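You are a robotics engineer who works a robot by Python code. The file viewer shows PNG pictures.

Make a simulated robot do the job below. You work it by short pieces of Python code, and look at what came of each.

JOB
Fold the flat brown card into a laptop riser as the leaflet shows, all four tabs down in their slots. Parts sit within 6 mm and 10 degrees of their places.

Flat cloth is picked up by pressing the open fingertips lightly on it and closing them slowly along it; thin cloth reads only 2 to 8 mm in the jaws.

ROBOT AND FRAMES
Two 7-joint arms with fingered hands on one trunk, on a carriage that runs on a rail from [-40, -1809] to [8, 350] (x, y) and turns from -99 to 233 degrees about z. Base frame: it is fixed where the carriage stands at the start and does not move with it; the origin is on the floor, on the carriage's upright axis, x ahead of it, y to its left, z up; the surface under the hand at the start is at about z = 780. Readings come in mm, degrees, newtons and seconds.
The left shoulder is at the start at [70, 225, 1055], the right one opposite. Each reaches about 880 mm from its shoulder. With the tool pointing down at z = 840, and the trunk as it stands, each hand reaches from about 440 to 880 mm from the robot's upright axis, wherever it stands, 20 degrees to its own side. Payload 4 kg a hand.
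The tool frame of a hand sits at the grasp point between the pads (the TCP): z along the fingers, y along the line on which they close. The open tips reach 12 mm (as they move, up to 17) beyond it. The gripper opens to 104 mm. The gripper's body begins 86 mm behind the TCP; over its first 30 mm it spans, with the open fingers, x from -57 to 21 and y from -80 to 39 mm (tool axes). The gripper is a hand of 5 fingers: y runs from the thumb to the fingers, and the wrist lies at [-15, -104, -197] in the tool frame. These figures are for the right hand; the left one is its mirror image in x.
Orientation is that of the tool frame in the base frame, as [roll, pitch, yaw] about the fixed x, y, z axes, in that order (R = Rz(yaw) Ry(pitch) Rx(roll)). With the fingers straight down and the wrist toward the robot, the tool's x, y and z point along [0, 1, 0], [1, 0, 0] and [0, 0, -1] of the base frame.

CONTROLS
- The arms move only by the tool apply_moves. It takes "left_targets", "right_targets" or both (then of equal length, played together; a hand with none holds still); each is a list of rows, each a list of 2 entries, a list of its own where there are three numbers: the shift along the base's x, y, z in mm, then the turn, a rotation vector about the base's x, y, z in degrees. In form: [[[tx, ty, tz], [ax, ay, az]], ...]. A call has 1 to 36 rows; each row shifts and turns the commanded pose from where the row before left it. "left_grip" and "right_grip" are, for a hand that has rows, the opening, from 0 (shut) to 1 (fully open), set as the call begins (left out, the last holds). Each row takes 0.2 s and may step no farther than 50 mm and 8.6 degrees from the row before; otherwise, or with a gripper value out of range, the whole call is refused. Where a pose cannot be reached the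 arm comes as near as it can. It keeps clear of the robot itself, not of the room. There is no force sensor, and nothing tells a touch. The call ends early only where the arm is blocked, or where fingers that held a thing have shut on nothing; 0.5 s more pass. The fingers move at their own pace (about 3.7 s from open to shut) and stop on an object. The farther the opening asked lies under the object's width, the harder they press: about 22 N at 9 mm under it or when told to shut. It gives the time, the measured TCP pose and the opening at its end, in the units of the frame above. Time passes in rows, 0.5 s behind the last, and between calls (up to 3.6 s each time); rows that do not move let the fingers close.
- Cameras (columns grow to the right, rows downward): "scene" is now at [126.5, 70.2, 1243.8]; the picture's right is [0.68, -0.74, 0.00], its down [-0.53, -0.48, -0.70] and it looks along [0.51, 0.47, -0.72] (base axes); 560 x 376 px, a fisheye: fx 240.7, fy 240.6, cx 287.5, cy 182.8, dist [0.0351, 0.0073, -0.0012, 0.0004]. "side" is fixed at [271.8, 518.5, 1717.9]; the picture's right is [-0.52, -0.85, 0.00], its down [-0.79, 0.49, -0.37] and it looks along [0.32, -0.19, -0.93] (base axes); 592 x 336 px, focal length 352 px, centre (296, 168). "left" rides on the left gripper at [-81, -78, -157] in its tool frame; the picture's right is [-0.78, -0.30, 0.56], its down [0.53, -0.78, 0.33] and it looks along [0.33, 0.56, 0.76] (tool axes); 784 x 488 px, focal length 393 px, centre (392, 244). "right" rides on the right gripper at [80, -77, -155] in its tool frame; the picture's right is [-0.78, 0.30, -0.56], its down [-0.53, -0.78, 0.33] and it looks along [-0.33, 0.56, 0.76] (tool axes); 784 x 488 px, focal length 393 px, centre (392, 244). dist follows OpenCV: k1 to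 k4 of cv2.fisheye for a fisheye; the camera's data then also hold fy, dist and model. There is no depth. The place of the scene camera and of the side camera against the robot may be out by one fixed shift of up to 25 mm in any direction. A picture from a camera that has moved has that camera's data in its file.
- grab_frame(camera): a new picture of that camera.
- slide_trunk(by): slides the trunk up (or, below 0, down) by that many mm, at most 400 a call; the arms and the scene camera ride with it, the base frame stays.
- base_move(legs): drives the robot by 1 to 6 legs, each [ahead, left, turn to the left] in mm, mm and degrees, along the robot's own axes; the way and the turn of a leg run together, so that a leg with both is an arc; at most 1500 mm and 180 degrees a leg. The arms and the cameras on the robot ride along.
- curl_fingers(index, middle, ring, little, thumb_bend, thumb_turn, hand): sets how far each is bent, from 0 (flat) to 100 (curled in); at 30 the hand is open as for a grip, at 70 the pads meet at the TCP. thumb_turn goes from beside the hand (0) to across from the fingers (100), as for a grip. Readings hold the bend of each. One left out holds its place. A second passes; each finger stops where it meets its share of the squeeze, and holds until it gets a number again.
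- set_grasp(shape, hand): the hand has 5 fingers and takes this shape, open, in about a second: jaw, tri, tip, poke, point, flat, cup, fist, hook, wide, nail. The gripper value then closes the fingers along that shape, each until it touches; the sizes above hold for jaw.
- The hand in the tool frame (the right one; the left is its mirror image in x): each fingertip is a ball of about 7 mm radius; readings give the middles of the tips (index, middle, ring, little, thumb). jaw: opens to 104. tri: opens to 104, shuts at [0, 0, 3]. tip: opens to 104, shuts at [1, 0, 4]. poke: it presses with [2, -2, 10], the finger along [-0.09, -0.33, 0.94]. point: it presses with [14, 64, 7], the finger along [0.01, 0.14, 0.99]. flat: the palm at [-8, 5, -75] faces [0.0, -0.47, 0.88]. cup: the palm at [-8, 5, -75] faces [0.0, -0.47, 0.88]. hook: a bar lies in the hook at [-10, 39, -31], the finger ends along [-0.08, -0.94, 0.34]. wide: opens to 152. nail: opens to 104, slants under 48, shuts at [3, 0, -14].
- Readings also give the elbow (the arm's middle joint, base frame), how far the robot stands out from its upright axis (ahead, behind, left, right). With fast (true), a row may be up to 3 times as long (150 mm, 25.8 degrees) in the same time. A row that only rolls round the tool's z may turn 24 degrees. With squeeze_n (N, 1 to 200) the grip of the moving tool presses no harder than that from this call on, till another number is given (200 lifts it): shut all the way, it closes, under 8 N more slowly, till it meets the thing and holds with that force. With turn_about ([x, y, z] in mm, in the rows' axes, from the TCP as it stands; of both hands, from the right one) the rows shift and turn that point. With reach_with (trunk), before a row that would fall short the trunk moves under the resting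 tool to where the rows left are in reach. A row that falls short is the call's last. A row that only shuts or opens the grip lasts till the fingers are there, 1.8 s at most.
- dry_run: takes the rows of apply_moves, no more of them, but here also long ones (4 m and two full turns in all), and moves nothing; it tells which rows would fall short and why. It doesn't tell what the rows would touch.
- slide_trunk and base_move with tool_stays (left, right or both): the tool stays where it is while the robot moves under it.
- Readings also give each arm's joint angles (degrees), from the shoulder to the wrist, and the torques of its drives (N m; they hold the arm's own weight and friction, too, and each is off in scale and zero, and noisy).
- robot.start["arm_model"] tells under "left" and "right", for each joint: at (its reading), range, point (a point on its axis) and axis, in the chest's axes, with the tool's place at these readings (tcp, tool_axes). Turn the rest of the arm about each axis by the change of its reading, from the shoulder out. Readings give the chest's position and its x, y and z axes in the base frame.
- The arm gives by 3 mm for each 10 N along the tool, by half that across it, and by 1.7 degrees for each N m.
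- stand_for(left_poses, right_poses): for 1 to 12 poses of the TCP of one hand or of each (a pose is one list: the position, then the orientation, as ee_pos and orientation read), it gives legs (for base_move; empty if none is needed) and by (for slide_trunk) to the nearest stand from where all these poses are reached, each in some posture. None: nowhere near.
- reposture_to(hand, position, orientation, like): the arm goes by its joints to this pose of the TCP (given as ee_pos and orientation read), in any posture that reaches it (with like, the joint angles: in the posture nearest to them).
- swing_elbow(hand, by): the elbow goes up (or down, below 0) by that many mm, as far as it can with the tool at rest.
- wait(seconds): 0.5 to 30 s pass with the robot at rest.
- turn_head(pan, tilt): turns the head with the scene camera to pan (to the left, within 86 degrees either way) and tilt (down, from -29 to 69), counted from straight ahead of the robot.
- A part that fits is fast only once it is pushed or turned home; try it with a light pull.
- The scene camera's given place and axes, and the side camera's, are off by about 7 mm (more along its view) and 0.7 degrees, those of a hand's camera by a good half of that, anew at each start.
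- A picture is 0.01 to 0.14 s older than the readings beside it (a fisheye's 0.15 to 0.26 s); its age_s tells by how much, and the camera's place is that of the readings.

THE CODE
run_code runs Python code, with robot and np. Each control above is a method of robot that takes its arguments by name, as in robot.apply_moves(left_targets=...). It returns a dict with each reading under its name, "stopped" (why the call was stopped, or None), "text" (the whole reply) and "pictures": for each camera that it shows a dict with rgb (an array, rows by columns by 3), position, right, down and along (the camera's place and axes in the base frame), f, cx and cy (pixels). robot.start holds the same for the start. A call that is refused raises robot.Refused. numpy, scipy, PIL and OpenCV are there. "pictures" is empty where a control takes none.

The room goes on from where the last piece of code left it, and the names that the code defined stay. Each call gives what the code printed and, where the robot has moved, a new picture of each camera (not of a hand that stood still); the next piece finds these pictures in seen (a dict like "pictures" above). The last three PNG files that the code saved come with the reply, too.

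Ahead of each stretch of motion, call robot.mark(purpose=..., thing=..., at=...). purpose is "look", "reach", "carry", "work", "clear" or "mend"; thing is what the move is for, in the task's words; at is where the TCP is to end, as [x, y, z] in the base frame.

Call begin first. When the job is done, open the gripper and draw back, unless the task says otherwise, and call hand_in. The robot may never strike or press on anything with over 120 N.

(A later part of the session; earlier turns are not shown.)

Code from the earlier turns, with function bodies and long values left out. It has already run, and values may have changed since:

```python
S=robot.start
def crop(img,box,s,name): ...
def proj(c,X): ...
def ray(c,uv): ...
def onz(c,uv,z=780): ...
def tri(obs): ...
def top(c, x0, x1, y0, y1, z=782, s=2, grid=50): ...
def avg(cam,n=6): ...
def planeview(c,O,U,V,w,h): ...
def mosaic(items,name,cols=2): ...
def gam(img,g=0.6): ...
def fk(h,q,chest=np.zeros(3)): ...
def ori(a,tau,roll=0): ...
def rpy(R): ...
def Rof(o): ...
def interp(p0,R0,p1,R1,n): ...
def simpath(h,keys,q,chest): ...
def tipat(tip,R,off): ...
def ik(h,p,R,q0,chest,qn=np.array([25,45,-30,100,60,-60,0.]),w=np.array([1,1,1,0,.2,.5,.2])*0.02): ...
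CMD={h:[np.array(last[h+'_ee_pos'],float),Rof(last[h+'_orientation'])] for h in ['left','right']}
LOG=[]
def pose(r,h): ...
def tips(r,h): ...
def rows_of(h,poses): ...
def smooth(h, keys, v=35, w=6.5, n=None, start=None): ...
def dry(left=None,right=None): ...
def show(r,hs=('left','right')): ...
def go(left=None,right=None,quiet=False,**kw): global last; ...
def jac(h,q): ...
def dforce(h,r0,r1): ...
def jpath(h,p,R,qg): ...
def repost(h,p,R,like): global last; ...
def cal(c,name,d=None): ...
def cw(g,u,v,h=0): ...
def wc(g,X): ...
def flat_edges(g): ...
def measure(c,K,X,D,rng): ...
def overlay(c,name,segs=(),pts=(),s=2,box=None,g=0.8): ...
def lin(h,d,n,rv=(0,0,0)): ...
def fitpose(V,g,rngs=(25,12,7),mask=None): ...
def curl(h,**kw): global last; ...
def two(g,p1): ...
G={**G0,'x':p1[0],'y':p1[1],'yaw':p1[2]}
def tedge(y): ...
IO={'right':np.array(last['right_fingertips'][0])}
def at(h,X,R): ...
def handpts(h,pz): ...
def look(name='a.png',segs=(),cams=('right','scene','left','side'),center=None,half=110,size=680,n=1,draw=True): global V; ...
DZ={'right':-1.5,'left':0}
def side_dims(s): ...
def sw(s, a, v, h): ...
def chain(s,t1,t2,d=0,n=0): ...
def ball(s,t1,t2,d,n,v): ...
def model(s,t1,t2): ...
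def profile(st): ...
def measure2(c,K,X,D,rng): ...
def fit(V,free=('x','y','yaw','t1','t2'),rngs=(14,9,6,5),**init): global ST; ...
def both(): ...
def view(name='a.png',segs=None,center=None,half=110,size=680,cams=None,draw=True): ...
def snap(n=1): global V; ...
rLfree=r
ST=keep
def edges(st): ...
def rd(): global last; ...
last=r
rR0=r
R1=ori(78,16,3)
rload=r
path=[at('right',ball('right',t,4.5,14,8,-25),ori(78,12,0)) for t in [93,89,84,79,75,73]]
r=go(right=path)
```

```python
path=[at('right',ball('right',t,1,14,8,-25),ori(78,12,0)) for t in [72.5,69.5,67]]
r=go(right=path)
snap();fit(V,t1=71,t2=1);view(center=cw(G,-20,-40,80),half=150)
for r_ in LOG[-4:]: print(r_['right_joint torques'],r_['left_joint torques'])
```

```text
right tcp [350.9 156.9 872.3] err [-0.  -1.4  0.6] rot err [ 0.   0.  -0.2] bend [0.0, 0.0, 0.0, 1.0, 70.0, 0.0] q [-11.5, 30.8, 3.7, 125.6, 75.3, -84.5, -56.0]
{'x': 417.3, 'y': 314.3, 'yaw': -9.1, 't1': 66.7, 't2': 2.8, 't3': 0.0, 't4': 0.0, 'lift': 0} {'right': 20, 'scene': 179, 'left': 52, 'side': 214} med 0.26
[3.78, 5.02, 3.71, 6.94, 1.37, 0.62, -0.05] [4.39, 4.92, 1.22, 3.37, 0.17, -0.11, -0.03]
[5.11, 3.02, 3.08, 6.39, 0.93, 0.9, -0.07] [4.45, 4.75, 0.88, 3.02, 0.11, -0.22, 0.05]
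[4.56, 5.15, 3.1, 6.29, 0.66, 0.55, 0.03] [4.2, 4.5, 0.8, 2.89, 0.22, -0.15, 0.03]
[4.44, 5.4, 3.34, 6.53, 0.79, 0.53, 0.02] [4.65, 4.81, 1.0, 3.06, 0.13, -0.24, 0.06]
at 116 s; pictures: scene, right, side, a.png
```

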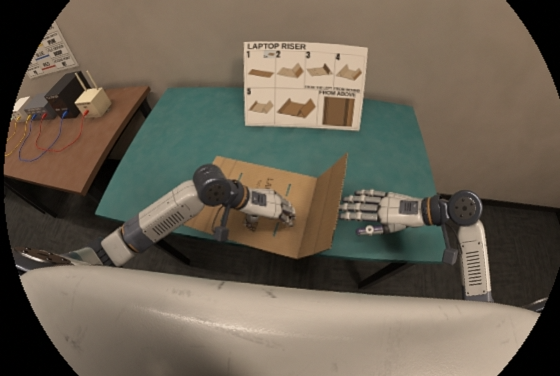

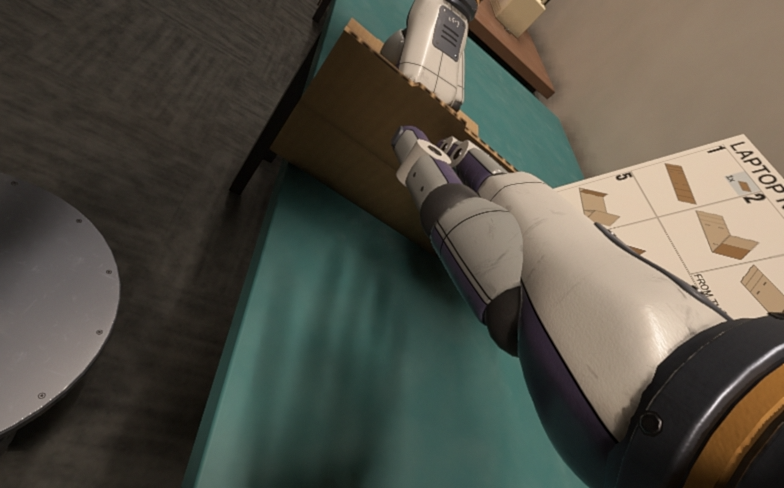

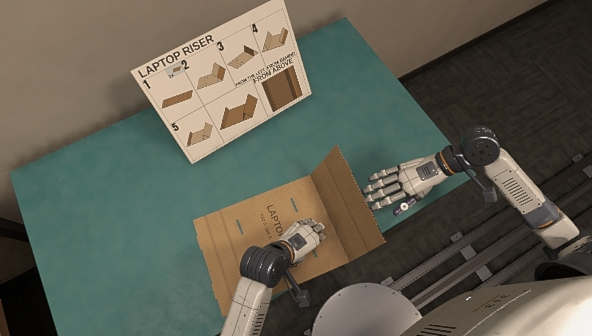

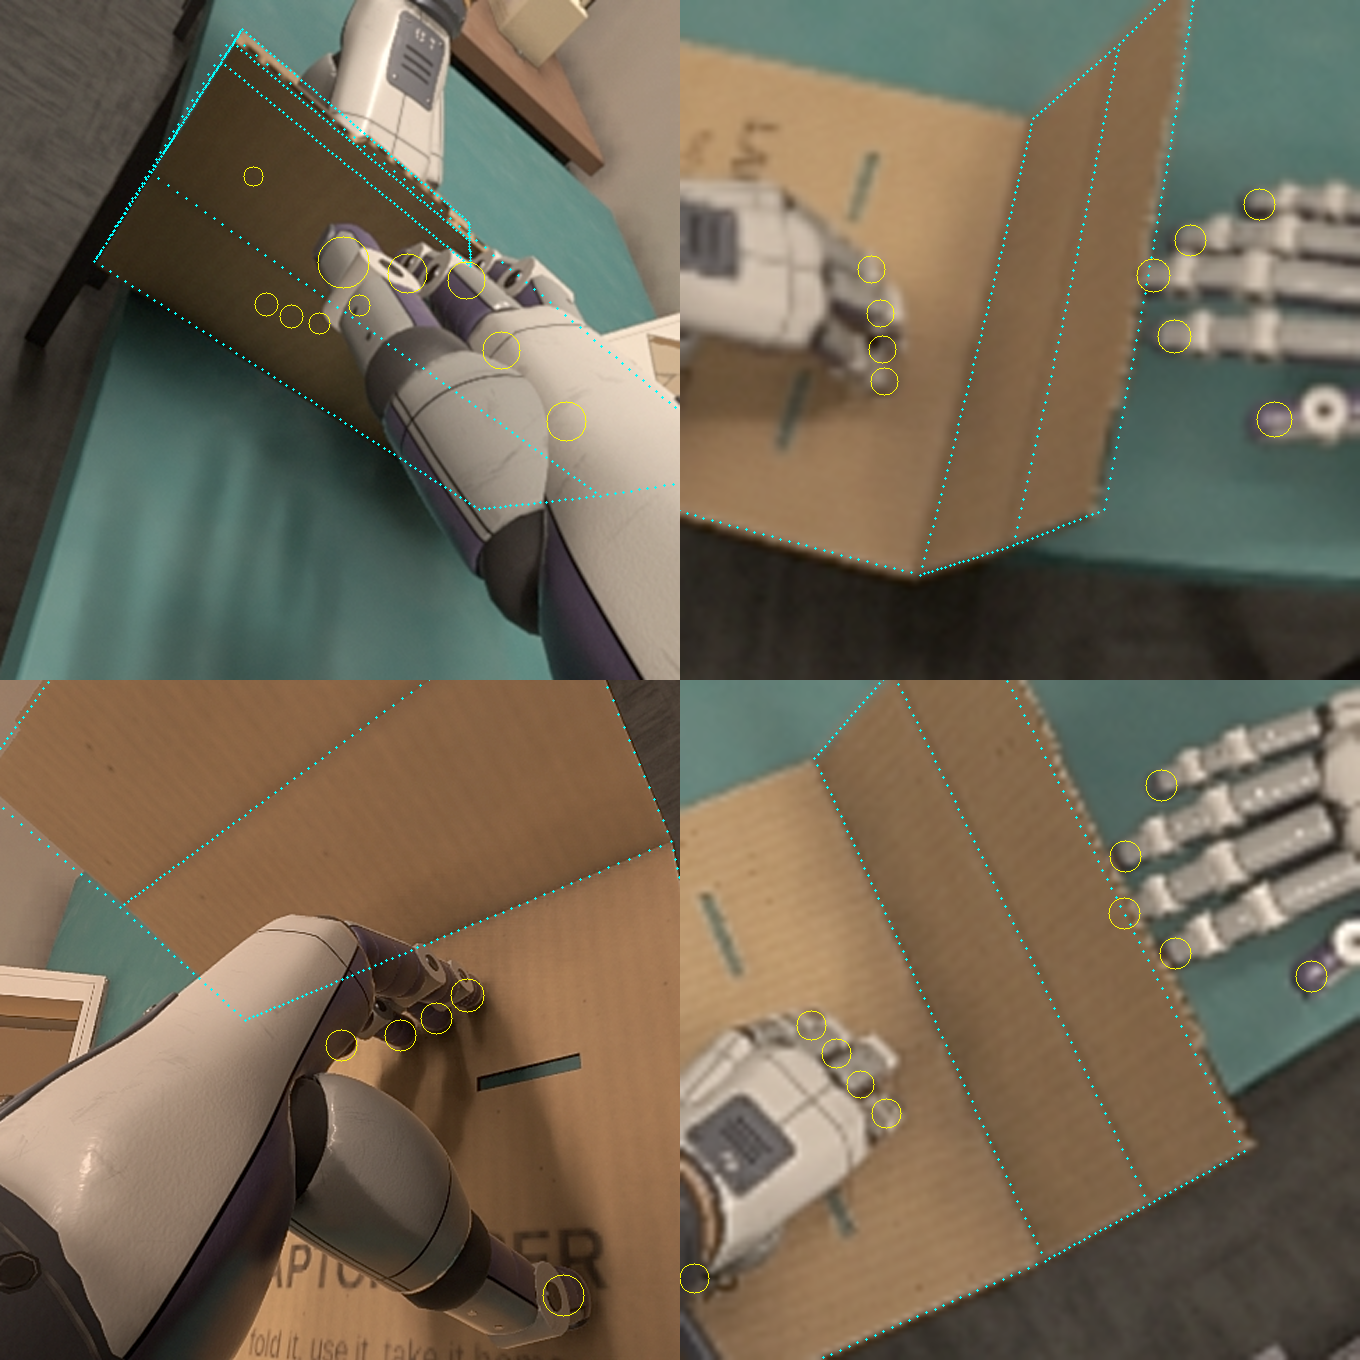

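```python
path=[at('right',ball('right',t,1,16,9,-25),ori(78,12,0)) for t in [64,60,56,52,49]]
r=go(right=path)
snap();fit(V,t1=58,t2=1,rngs=(25,14,9,6,5));print(r['right_joint torques'])
snap();fit(V);view(center=cw(G,-50,-40,80),half=150)
```

```text
right tcp [344.7 121.8 844.3] err [-0.3  0.3  1.8] rot err [ 0.   0.  -0.2] bend [0.0, 0.0, 0.0, 1.0, 70.0, 0.0] q [-16.0, 32.4, 7.9, 120.6, 79.0, -83.0, -64.7]
{'x': 417.1, 'y': 314.2, 'yaw': -9.1, 't1': 50.1, 't2': 0.0, 't3': 0.0, 't4': 0.0, 'lift': 0} {'right': 61, 'scene': 180, 'left': 57, 'side': 214} med 0.25
[2.9, 6.72, 4.16, 6.04, 0.84, 0.33, -0.05]
{'x': 417.2, 'y': 314.2, 'yaw': -9.1, 't1': 50.1, 't2': -0.1, 't3': 0.0, 't4': 0.0, 'lift': 0} {'right': 59, 'scene': 182, 'left': 59, 'side': 214} med 0.25
at 124 s; pictures: scene, right, side, a.png
```

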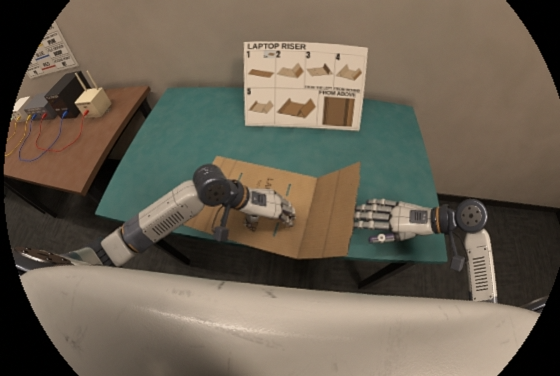

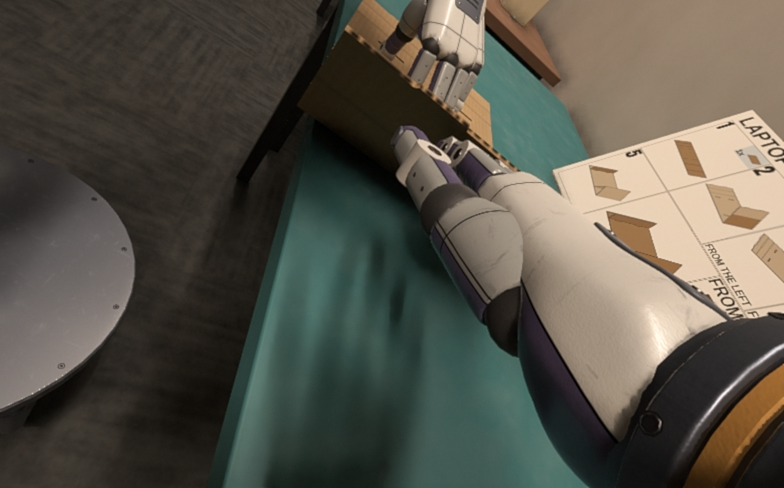

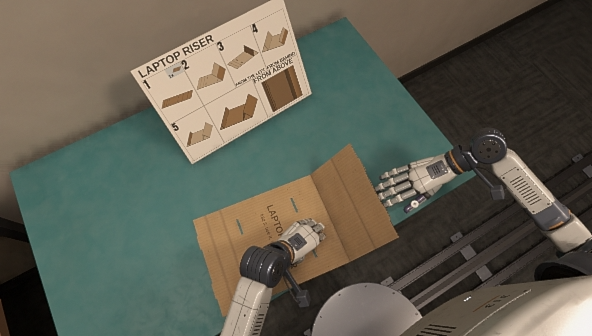

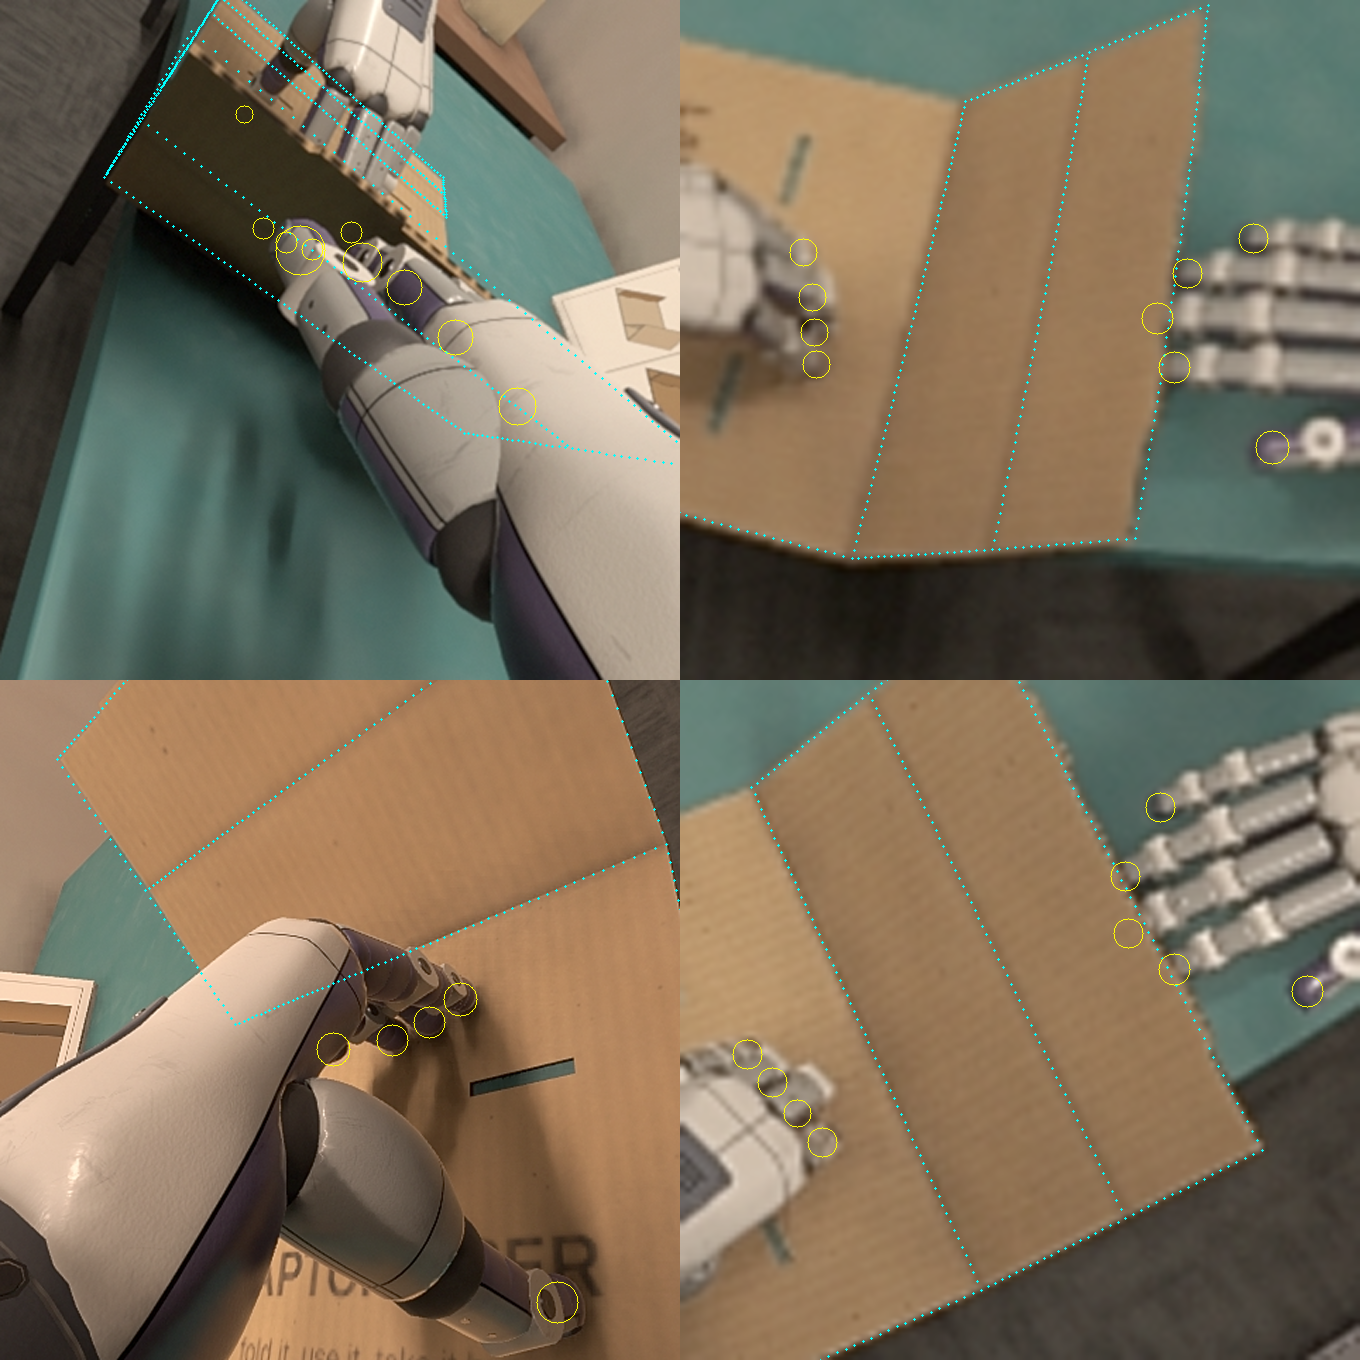

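```python
IO['left']=np.array([11.1,59.1,4.1])
TH=np.array([-0.8,-59.8,1.8])
RLs=ori(-95,26)
pth=cw(G,84,-29,4.5);pS=pth-RLs@TH
print(wc(G,pS+np.array(S['left_fingertips'])@RLs.T))
path=smooth('left',[(CMD['left'][0]+[0,0,13],ori(-80,3)),(pS+[0,3,11],RLs),(pS,RLs)],v=12,w=4)
dry(left=path)
robot.mark(purpose="reach",thing="tall wall: back it from the inside",at=pS.tolist())
r=go(left=path);rL1=r;print(wc(G,tips(r,'left')))
snap();fit(V);view(center=cw(G,-50,-20,70),half=130)
```

```text
[[-22.7 -27.   55.2]
 [-22.7  -9.4  54.6]
 [-20.6   7.9  58.2]
 [ -8.2  21.6  75.2]
 [ 84.  -29.    4.5]]
every row is in reach
left fingertips at the last pose, as now bent (base frame): [[387.0, 296.0, 839.0], [404.0, 293.0, 838.0], [421.0, 293.0, 842.0], [437.0, 302.0, 858.0], [401.0, 399.0, 791.0]]
left tcp [398.3 348.1 819.1] err [ 0.2 -0.8  3.5] rot err [ 0.1 -0.2  0. ] bend [30.0, 30.0, 30.0, 30.0, 33.0, 97.0] q [16.4, 29.6, -40.4, 100.1, 89.7, -61.0, -69.5]
[[-23.5 -26.8  58.6]
 [-23.6  -9.1  57.9]
 [-21.4   8.2  61.7]
 [ -9.   21.8  78.7]
 [ 84.1 -28.    8.2]]
{'x': 416.6, 'y': 314.2, 'yaw': -9.2, 't1': 50.3, 't2': 0.0, 't3': 0.0, 't4': 0.0, 'lift': 0} {'right': 46, 'scene': 160, 'left': 39, 'side': 196} med 0.26
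at 129 s; pictures: scene, left, side, a.png
```

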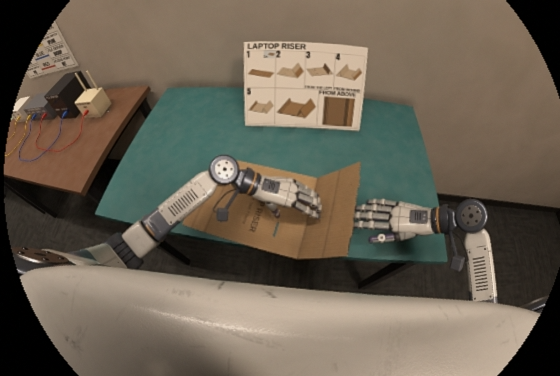

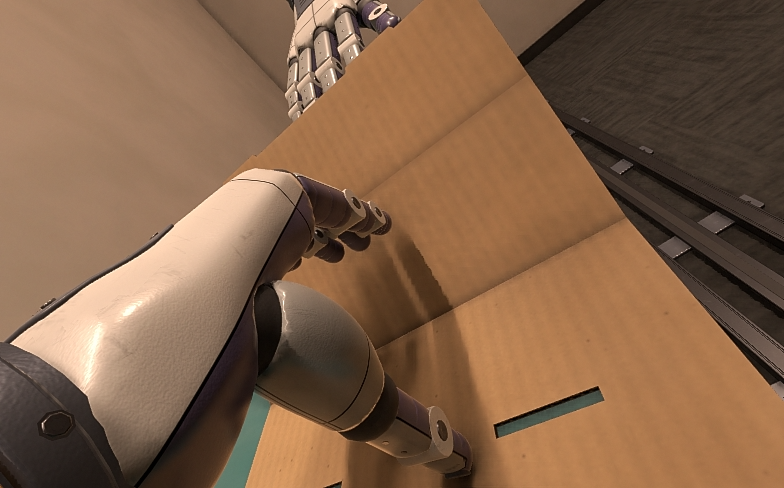

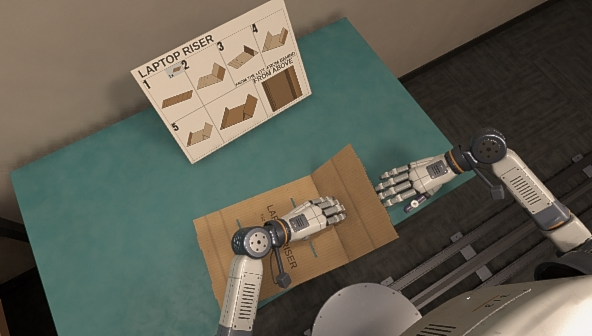

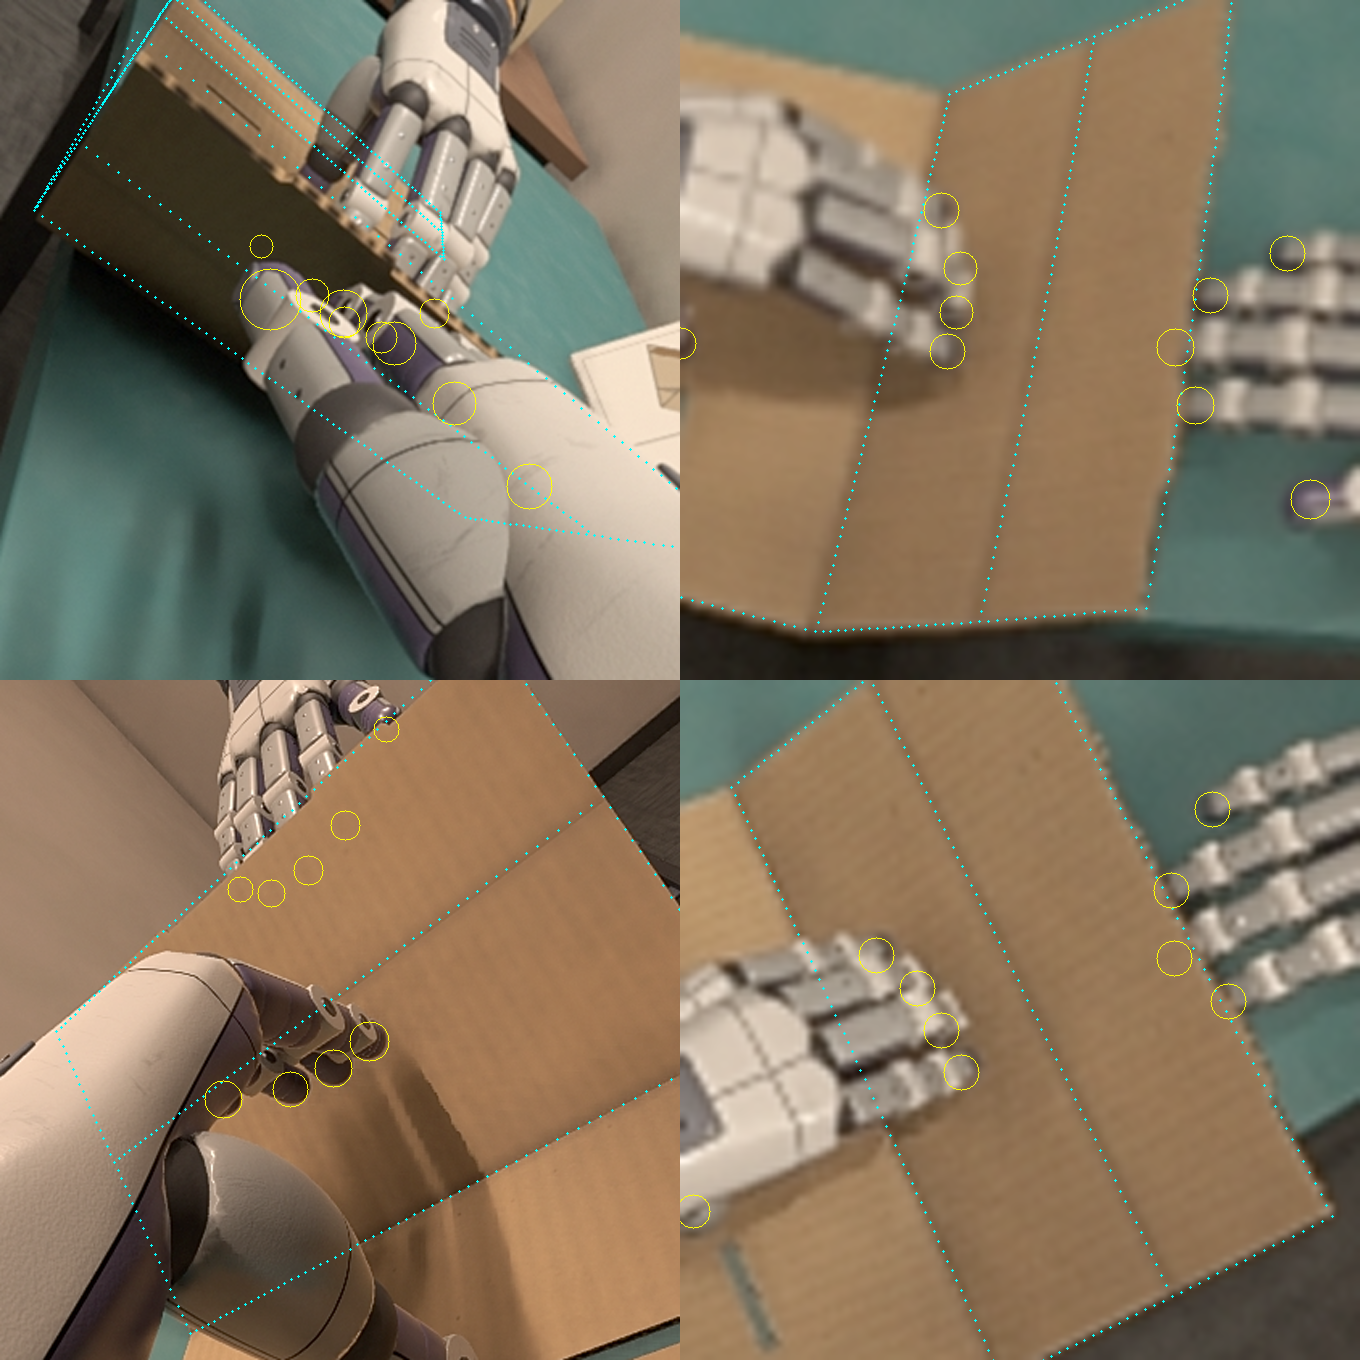

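```python
def pb(t1,t2,v=-13): return at('right',ball('right',t1,t2,np.interp(t2,[0,80],[15,20]),8,v),ori(78,np.interp(t2,[0,80],[12,-15]),0))
robot.mark(purpose="work",thing="tall flap: fold it inward (step 3)",at=pb(60,80)[0].tolist())
path=[pb(51,0,-21),pb(54,1,-16),pb(58,2),pb(60,6)]+[pb(60,t) for t in (12,18,24,30,36,40)]
r=go(right=path);show(r,['left']);print(r['right_fingertips'],r['left_fingertips'],dforce('left',rL1,r),r['right_joint torques'])
snap();fit(V,t1=60,t2=38);view(center=cw(G,-30,-20,80),half=150)
```

```text
right tcp [362.8 170.5 898.5] err [-1.1 -0.6  1.6] rot err [ 0.4 -0.2 -0.4] bend [0.0, 0.0, 0.0, 1.0, 70.0, 0.0] q [1.4, 32.9, -7.7, 130.3, 64.2, -93.7, -39.4]
left tcp [399.9 349.7 819.6] err [1.8 0.8 4. ] rot err [-1.  -0.1 -0. ] bend [30.0, 30.0, 30.0, 30.0, 33.0, 97.0] q [16.0, 29.7, -39.7, 99.7, 91.1, -61.1, -70.9]
[[11.6, 95.7, -24.9], [-10.5, 107.0, -21.0], [-33.4, 97.7, -23.7], [-55.2, 75.2, -35.8], [40.6, 55.9, -46.6]] [[-6.2, 59.3, 3.0], [10.6, 60.5, 3.5], [28.5, 59.9, 0.4], [43.0, 57.1, -19.8], [-0.7, -58.8, 1.9]] [0.5 5.3 2.1] [6.54, 3.11, 2.91, 6.1, 0.83, 0.97, 0.04]
{'x': 414.4, 'y': 301.9, 'yaw': -7.0, 't1': 79.0, 't2': 7.4, 't3': 0.0, 't4': 0.0, 'lift': 0} {'right': 10, 'scene': 104, 'left': 22, 'side': 102} med 0.37
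at 132 s; pictures: scene, right, left, side, a.png
```

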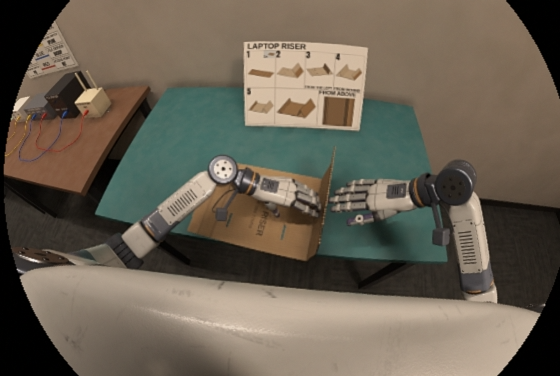

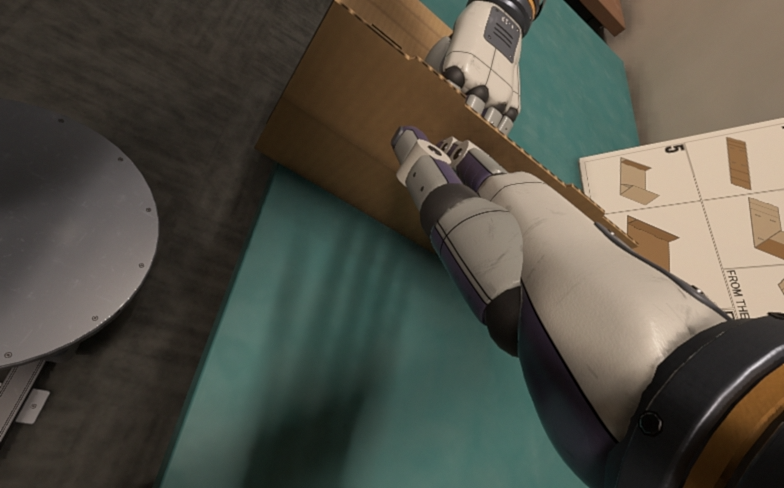

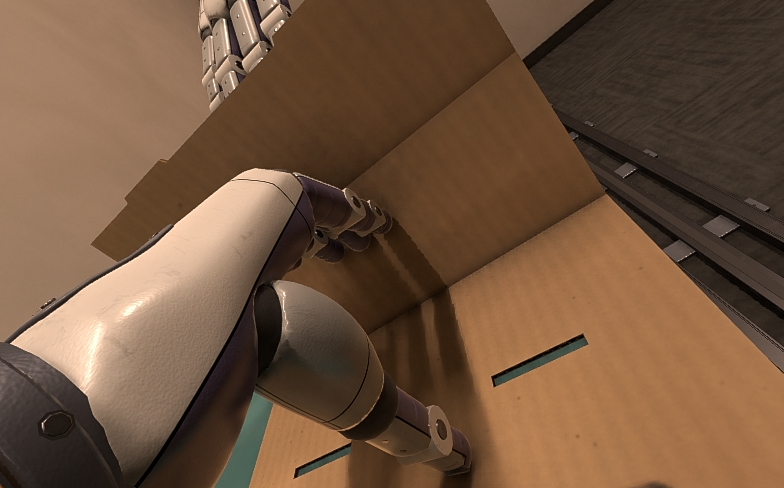

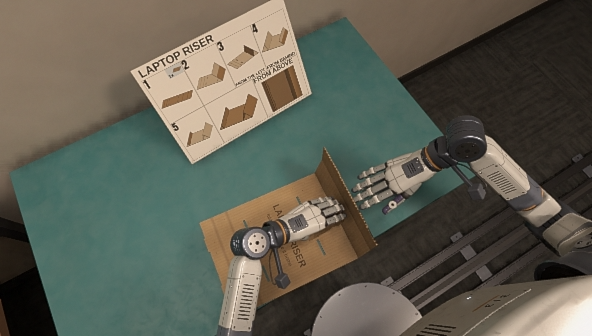

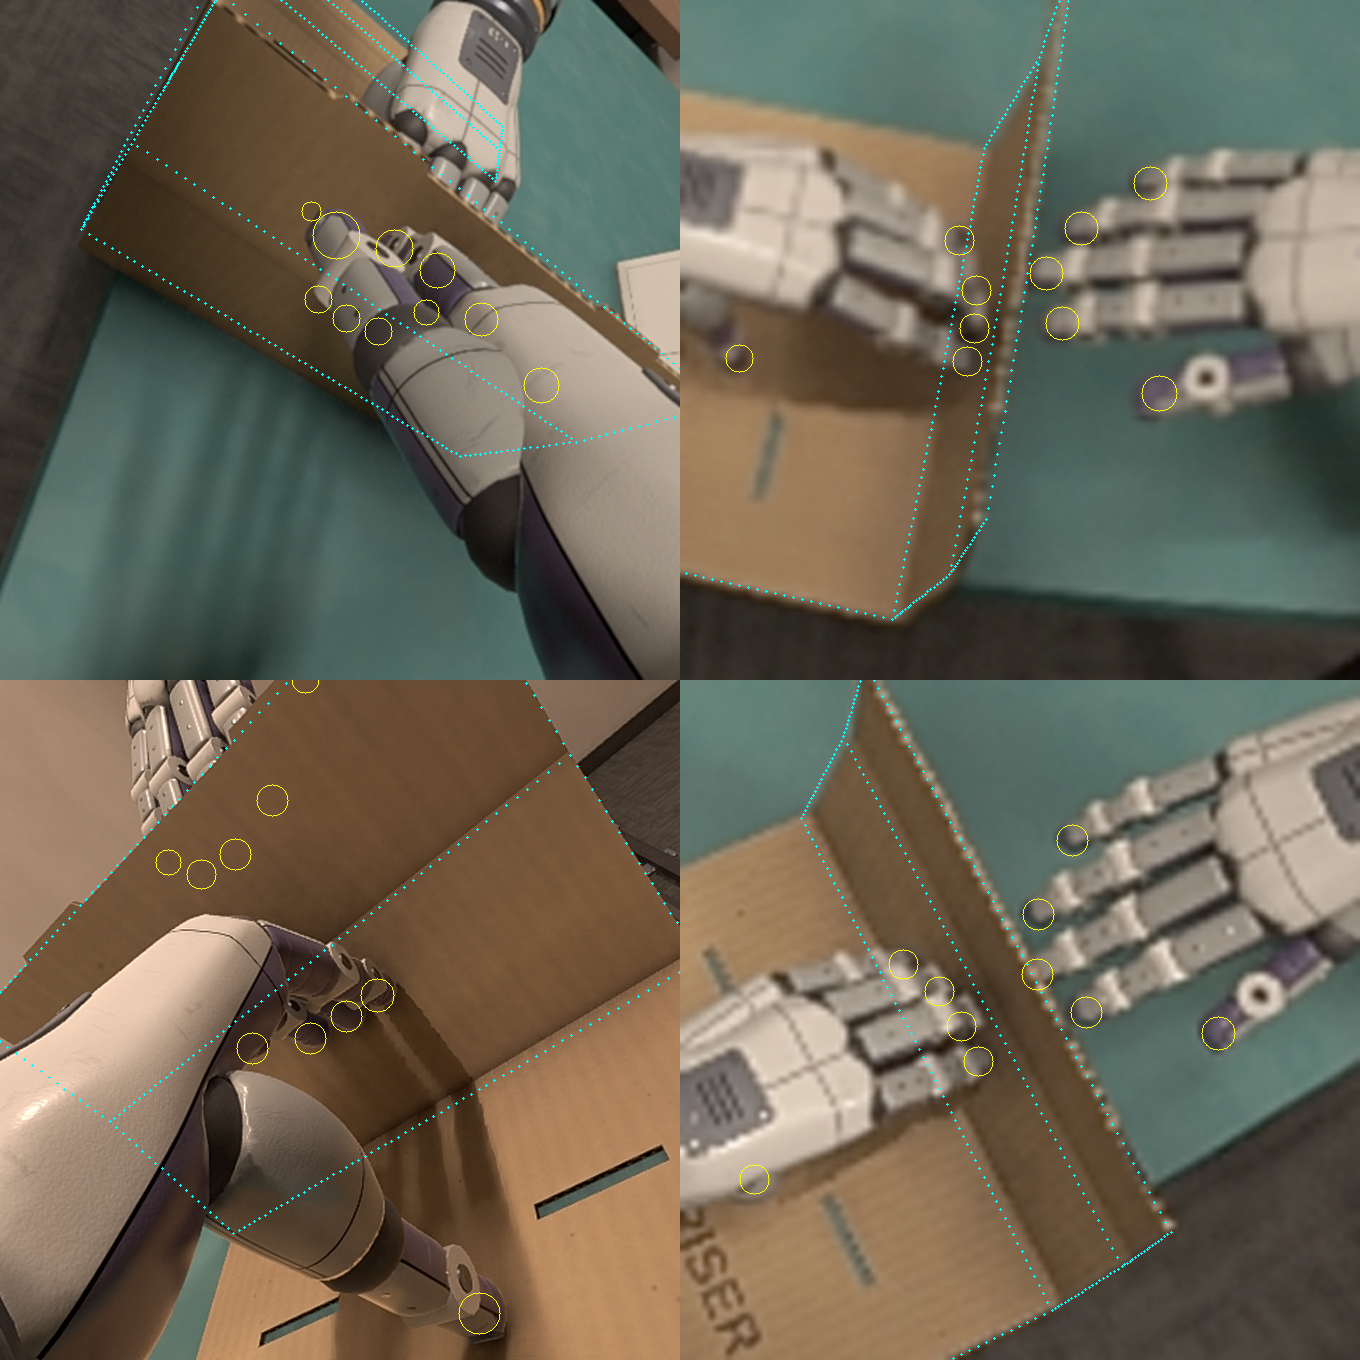

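```python
snap();fit(V,y=296,t1=77,t2=12);view(center=cw(G,-10,-20,80),half=150)
print(wc(G,tips(last,'right')),wc(G,tips(last,'left')),profile(ST))
for r_ in LOG[-3:]: print(r_['right_joint torques'],r_['left_joint torques'])
```

```text
{'x': 413.2, 'y': 296.0, 'yaw': -7.2, 't1': 81.5, 't2': 6.6, 't3': 0.0, 't4': 0.0, 'lift': 0} {'right': 21, 'scene': 134, 'left': 30, 'side': 146} med 0.45
[[-33.9 -37.2 138.2]
 [-24.8 -14.2 134.2]
 [-36.1   7.8 137.1]
 [-60.2  27.5 149.6]
 [-70.5 -69.7 160.6]] [[ -2.7 -24.2  60.5]
 [ -3.4  -7.3  60.7]
 [ -0.8  10.5  63.2]
 [ 11.4  24.5  80. ]
 [103.1 -22.5   7.9]] [[-15.5 160.7]
 [-13.   86.8]
 [  0.    0. ]
 [269.4   0. ]
 [311.    0. ]
 [344.7   0. ]]
[2.9, 6.72, 4.16, 6.04, 0.84, 0.33, -0.05] [4.09, 5.25, 1.08, 3.29, 0.2, -0.19, -0.01]
[3.09, 5.7, 3.95, 6.03, 0.79, 0.41, -0.06] [8.08, 3.15, 2.21, 5.66, 0.82, 0.23, 0.08]
[6.54, 3.11, 2.91, 6.1, 0.83, 0.97, 0.04] [7.0, 0.8, 1.0, 5.96, 0.93, 0.2, 0.09]
at 132 s; pictures: a.png
```

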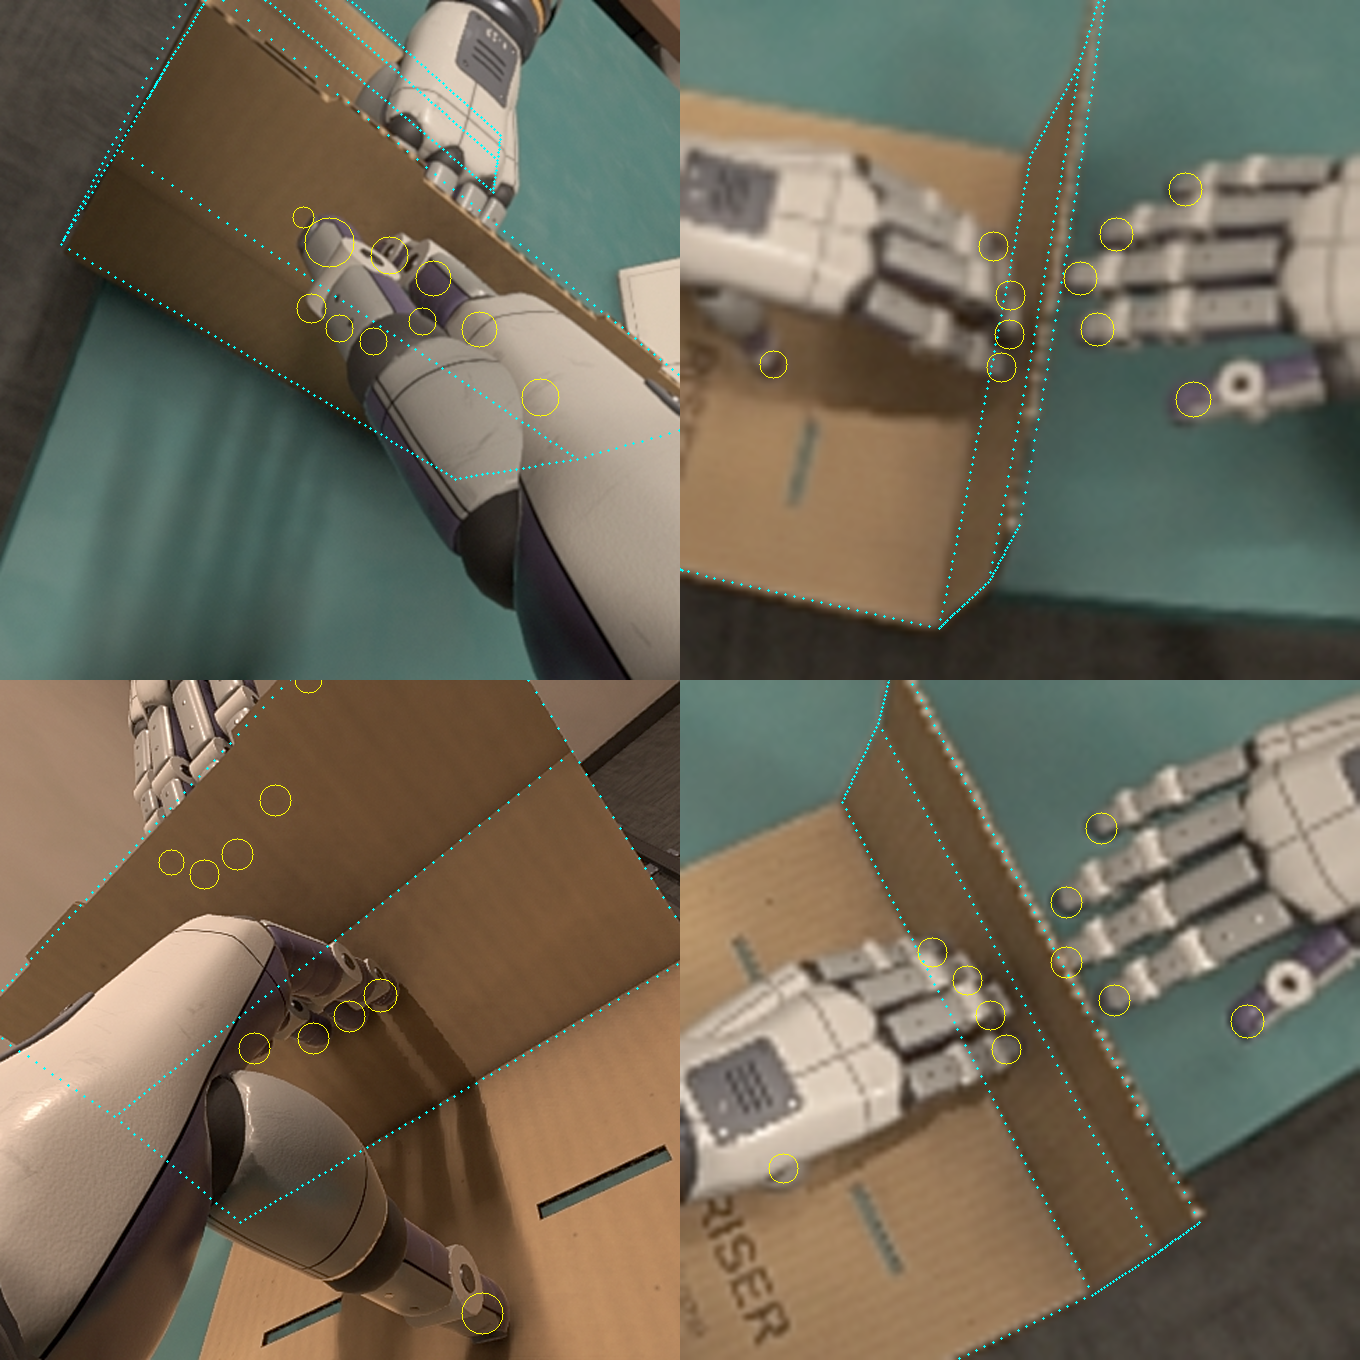

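```python
pS,Rl=CMD['left'];pth=pS+Rl@TH
def lroll(tau,dz=-2.5,du_=0):
    R=ori(-95,tau);return (pth+[0,du_,dz]-R@TH,R)
def pb(t1,t2,d,tau,v=-10): return at('right',ball('right',t1,t2,d,8,v),ori(79,tau,0))
robot.mark(purpose="work",thing="tall flap: fold it inward (step 3)",at=pb(88,44,13,-8)[0].tolist())
pr=[pb(79,5,25,-1,-13),pb(77.5,3,19,0,-12),pb(77.5,3,13,1,-11),pb(79,3,10,1),pb(83,3,10,1),pb(87,5,10,1)]+[pb(88,t,10+t/14,1-t/5) for t in(10,15,20,25,29)]
pl=[lroll(26,0),lroll(28,-.5),lroll(31,-1.5),lroll(34,-2.5)]+[lroll(35)]*7
r=go(left=pl,right=pr);print(r['right_fingertips'],r['left_fingertips'],dforce('left',rL1,r),r['right_joint torques'])
snap();fit(V,t1=88,t2=27,rngs=(20,14,9,6,5));view(center=cw(G,0,-20,80),half=150);print(wc(G,tips(last,'right')),wc(G,tips(last,'left')),profile(ST))
```

```text
left tcp [401.  355.5 825.3] err [2.5 1.6 4.2] rot err [ 0.5 -0.   0.2] bend [32.0, 30.0, 30.0, 30.0, 38.0, 98.0] q [13.2, 29.2, -35.7, 96.6, 100.1, -62.5, -79.6]
right tcp [374.  209.6 919.2] err [-0.1 -0.4  1.9] rot err [ 0.9 -0.2 -0.2] bend [0.0, 1.0, 0.0, 1.0, 70.0, 0.0] q [12.3, 30.1, -18.2, 130.1, 60.9, -98.0, -30.5]
[[11.6, 95.7, -24.9], [-11.2, 105.1, -17.6], [-33.4, 97.7, -23.7], [-55.2, 75.2, -35.8], [40.6, 55.9, -46.6]] [[-6.2, 58.1, 2.7], [11.3, 59.5, 4.1], [28.5, 59.9, 0.4], [43.0, 57.1, -19.8], [0.2, -56.6, 2.2]] [0.9 7.1 5.7] [7.4, 2.93, 2.48, 4.65, 0.34, 0.69, 0.02]
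{'x': 414.0, 'y': 290.0, 'yaw': -6.1, 't1': 95.7, 't2': 15.9, 't3': 0.0, 't4': 0.0, 'lift': 0} {'right': 51, 'scene': 126, 'left': 15, 'side': 142} med 0.46
[[ 13.6 -34.1 154.2]
 [ 20.5 -10.6 146.3]
 [ 11.6  10.9 152.9]
 [-11.9  30.7 166.5]
 [-21.9 -66.4 178.6]] [[ 14.2 -24.9  72.7]
 [ 12.7  -7.4  72.3]
 [ 14.8   9.8  75.6]
 [ 28.9  23.9  90.7]
 [109.2 -20.7   8.1]] [[ 35.9 156.1]
 [  8.7  87.4]
 [  0.    0. ]
 [269.4   0. ]
 [311.    0. ]
 [344.7   0. ]]
at 137 s; pictures: scene, right, left, side, a.png
```

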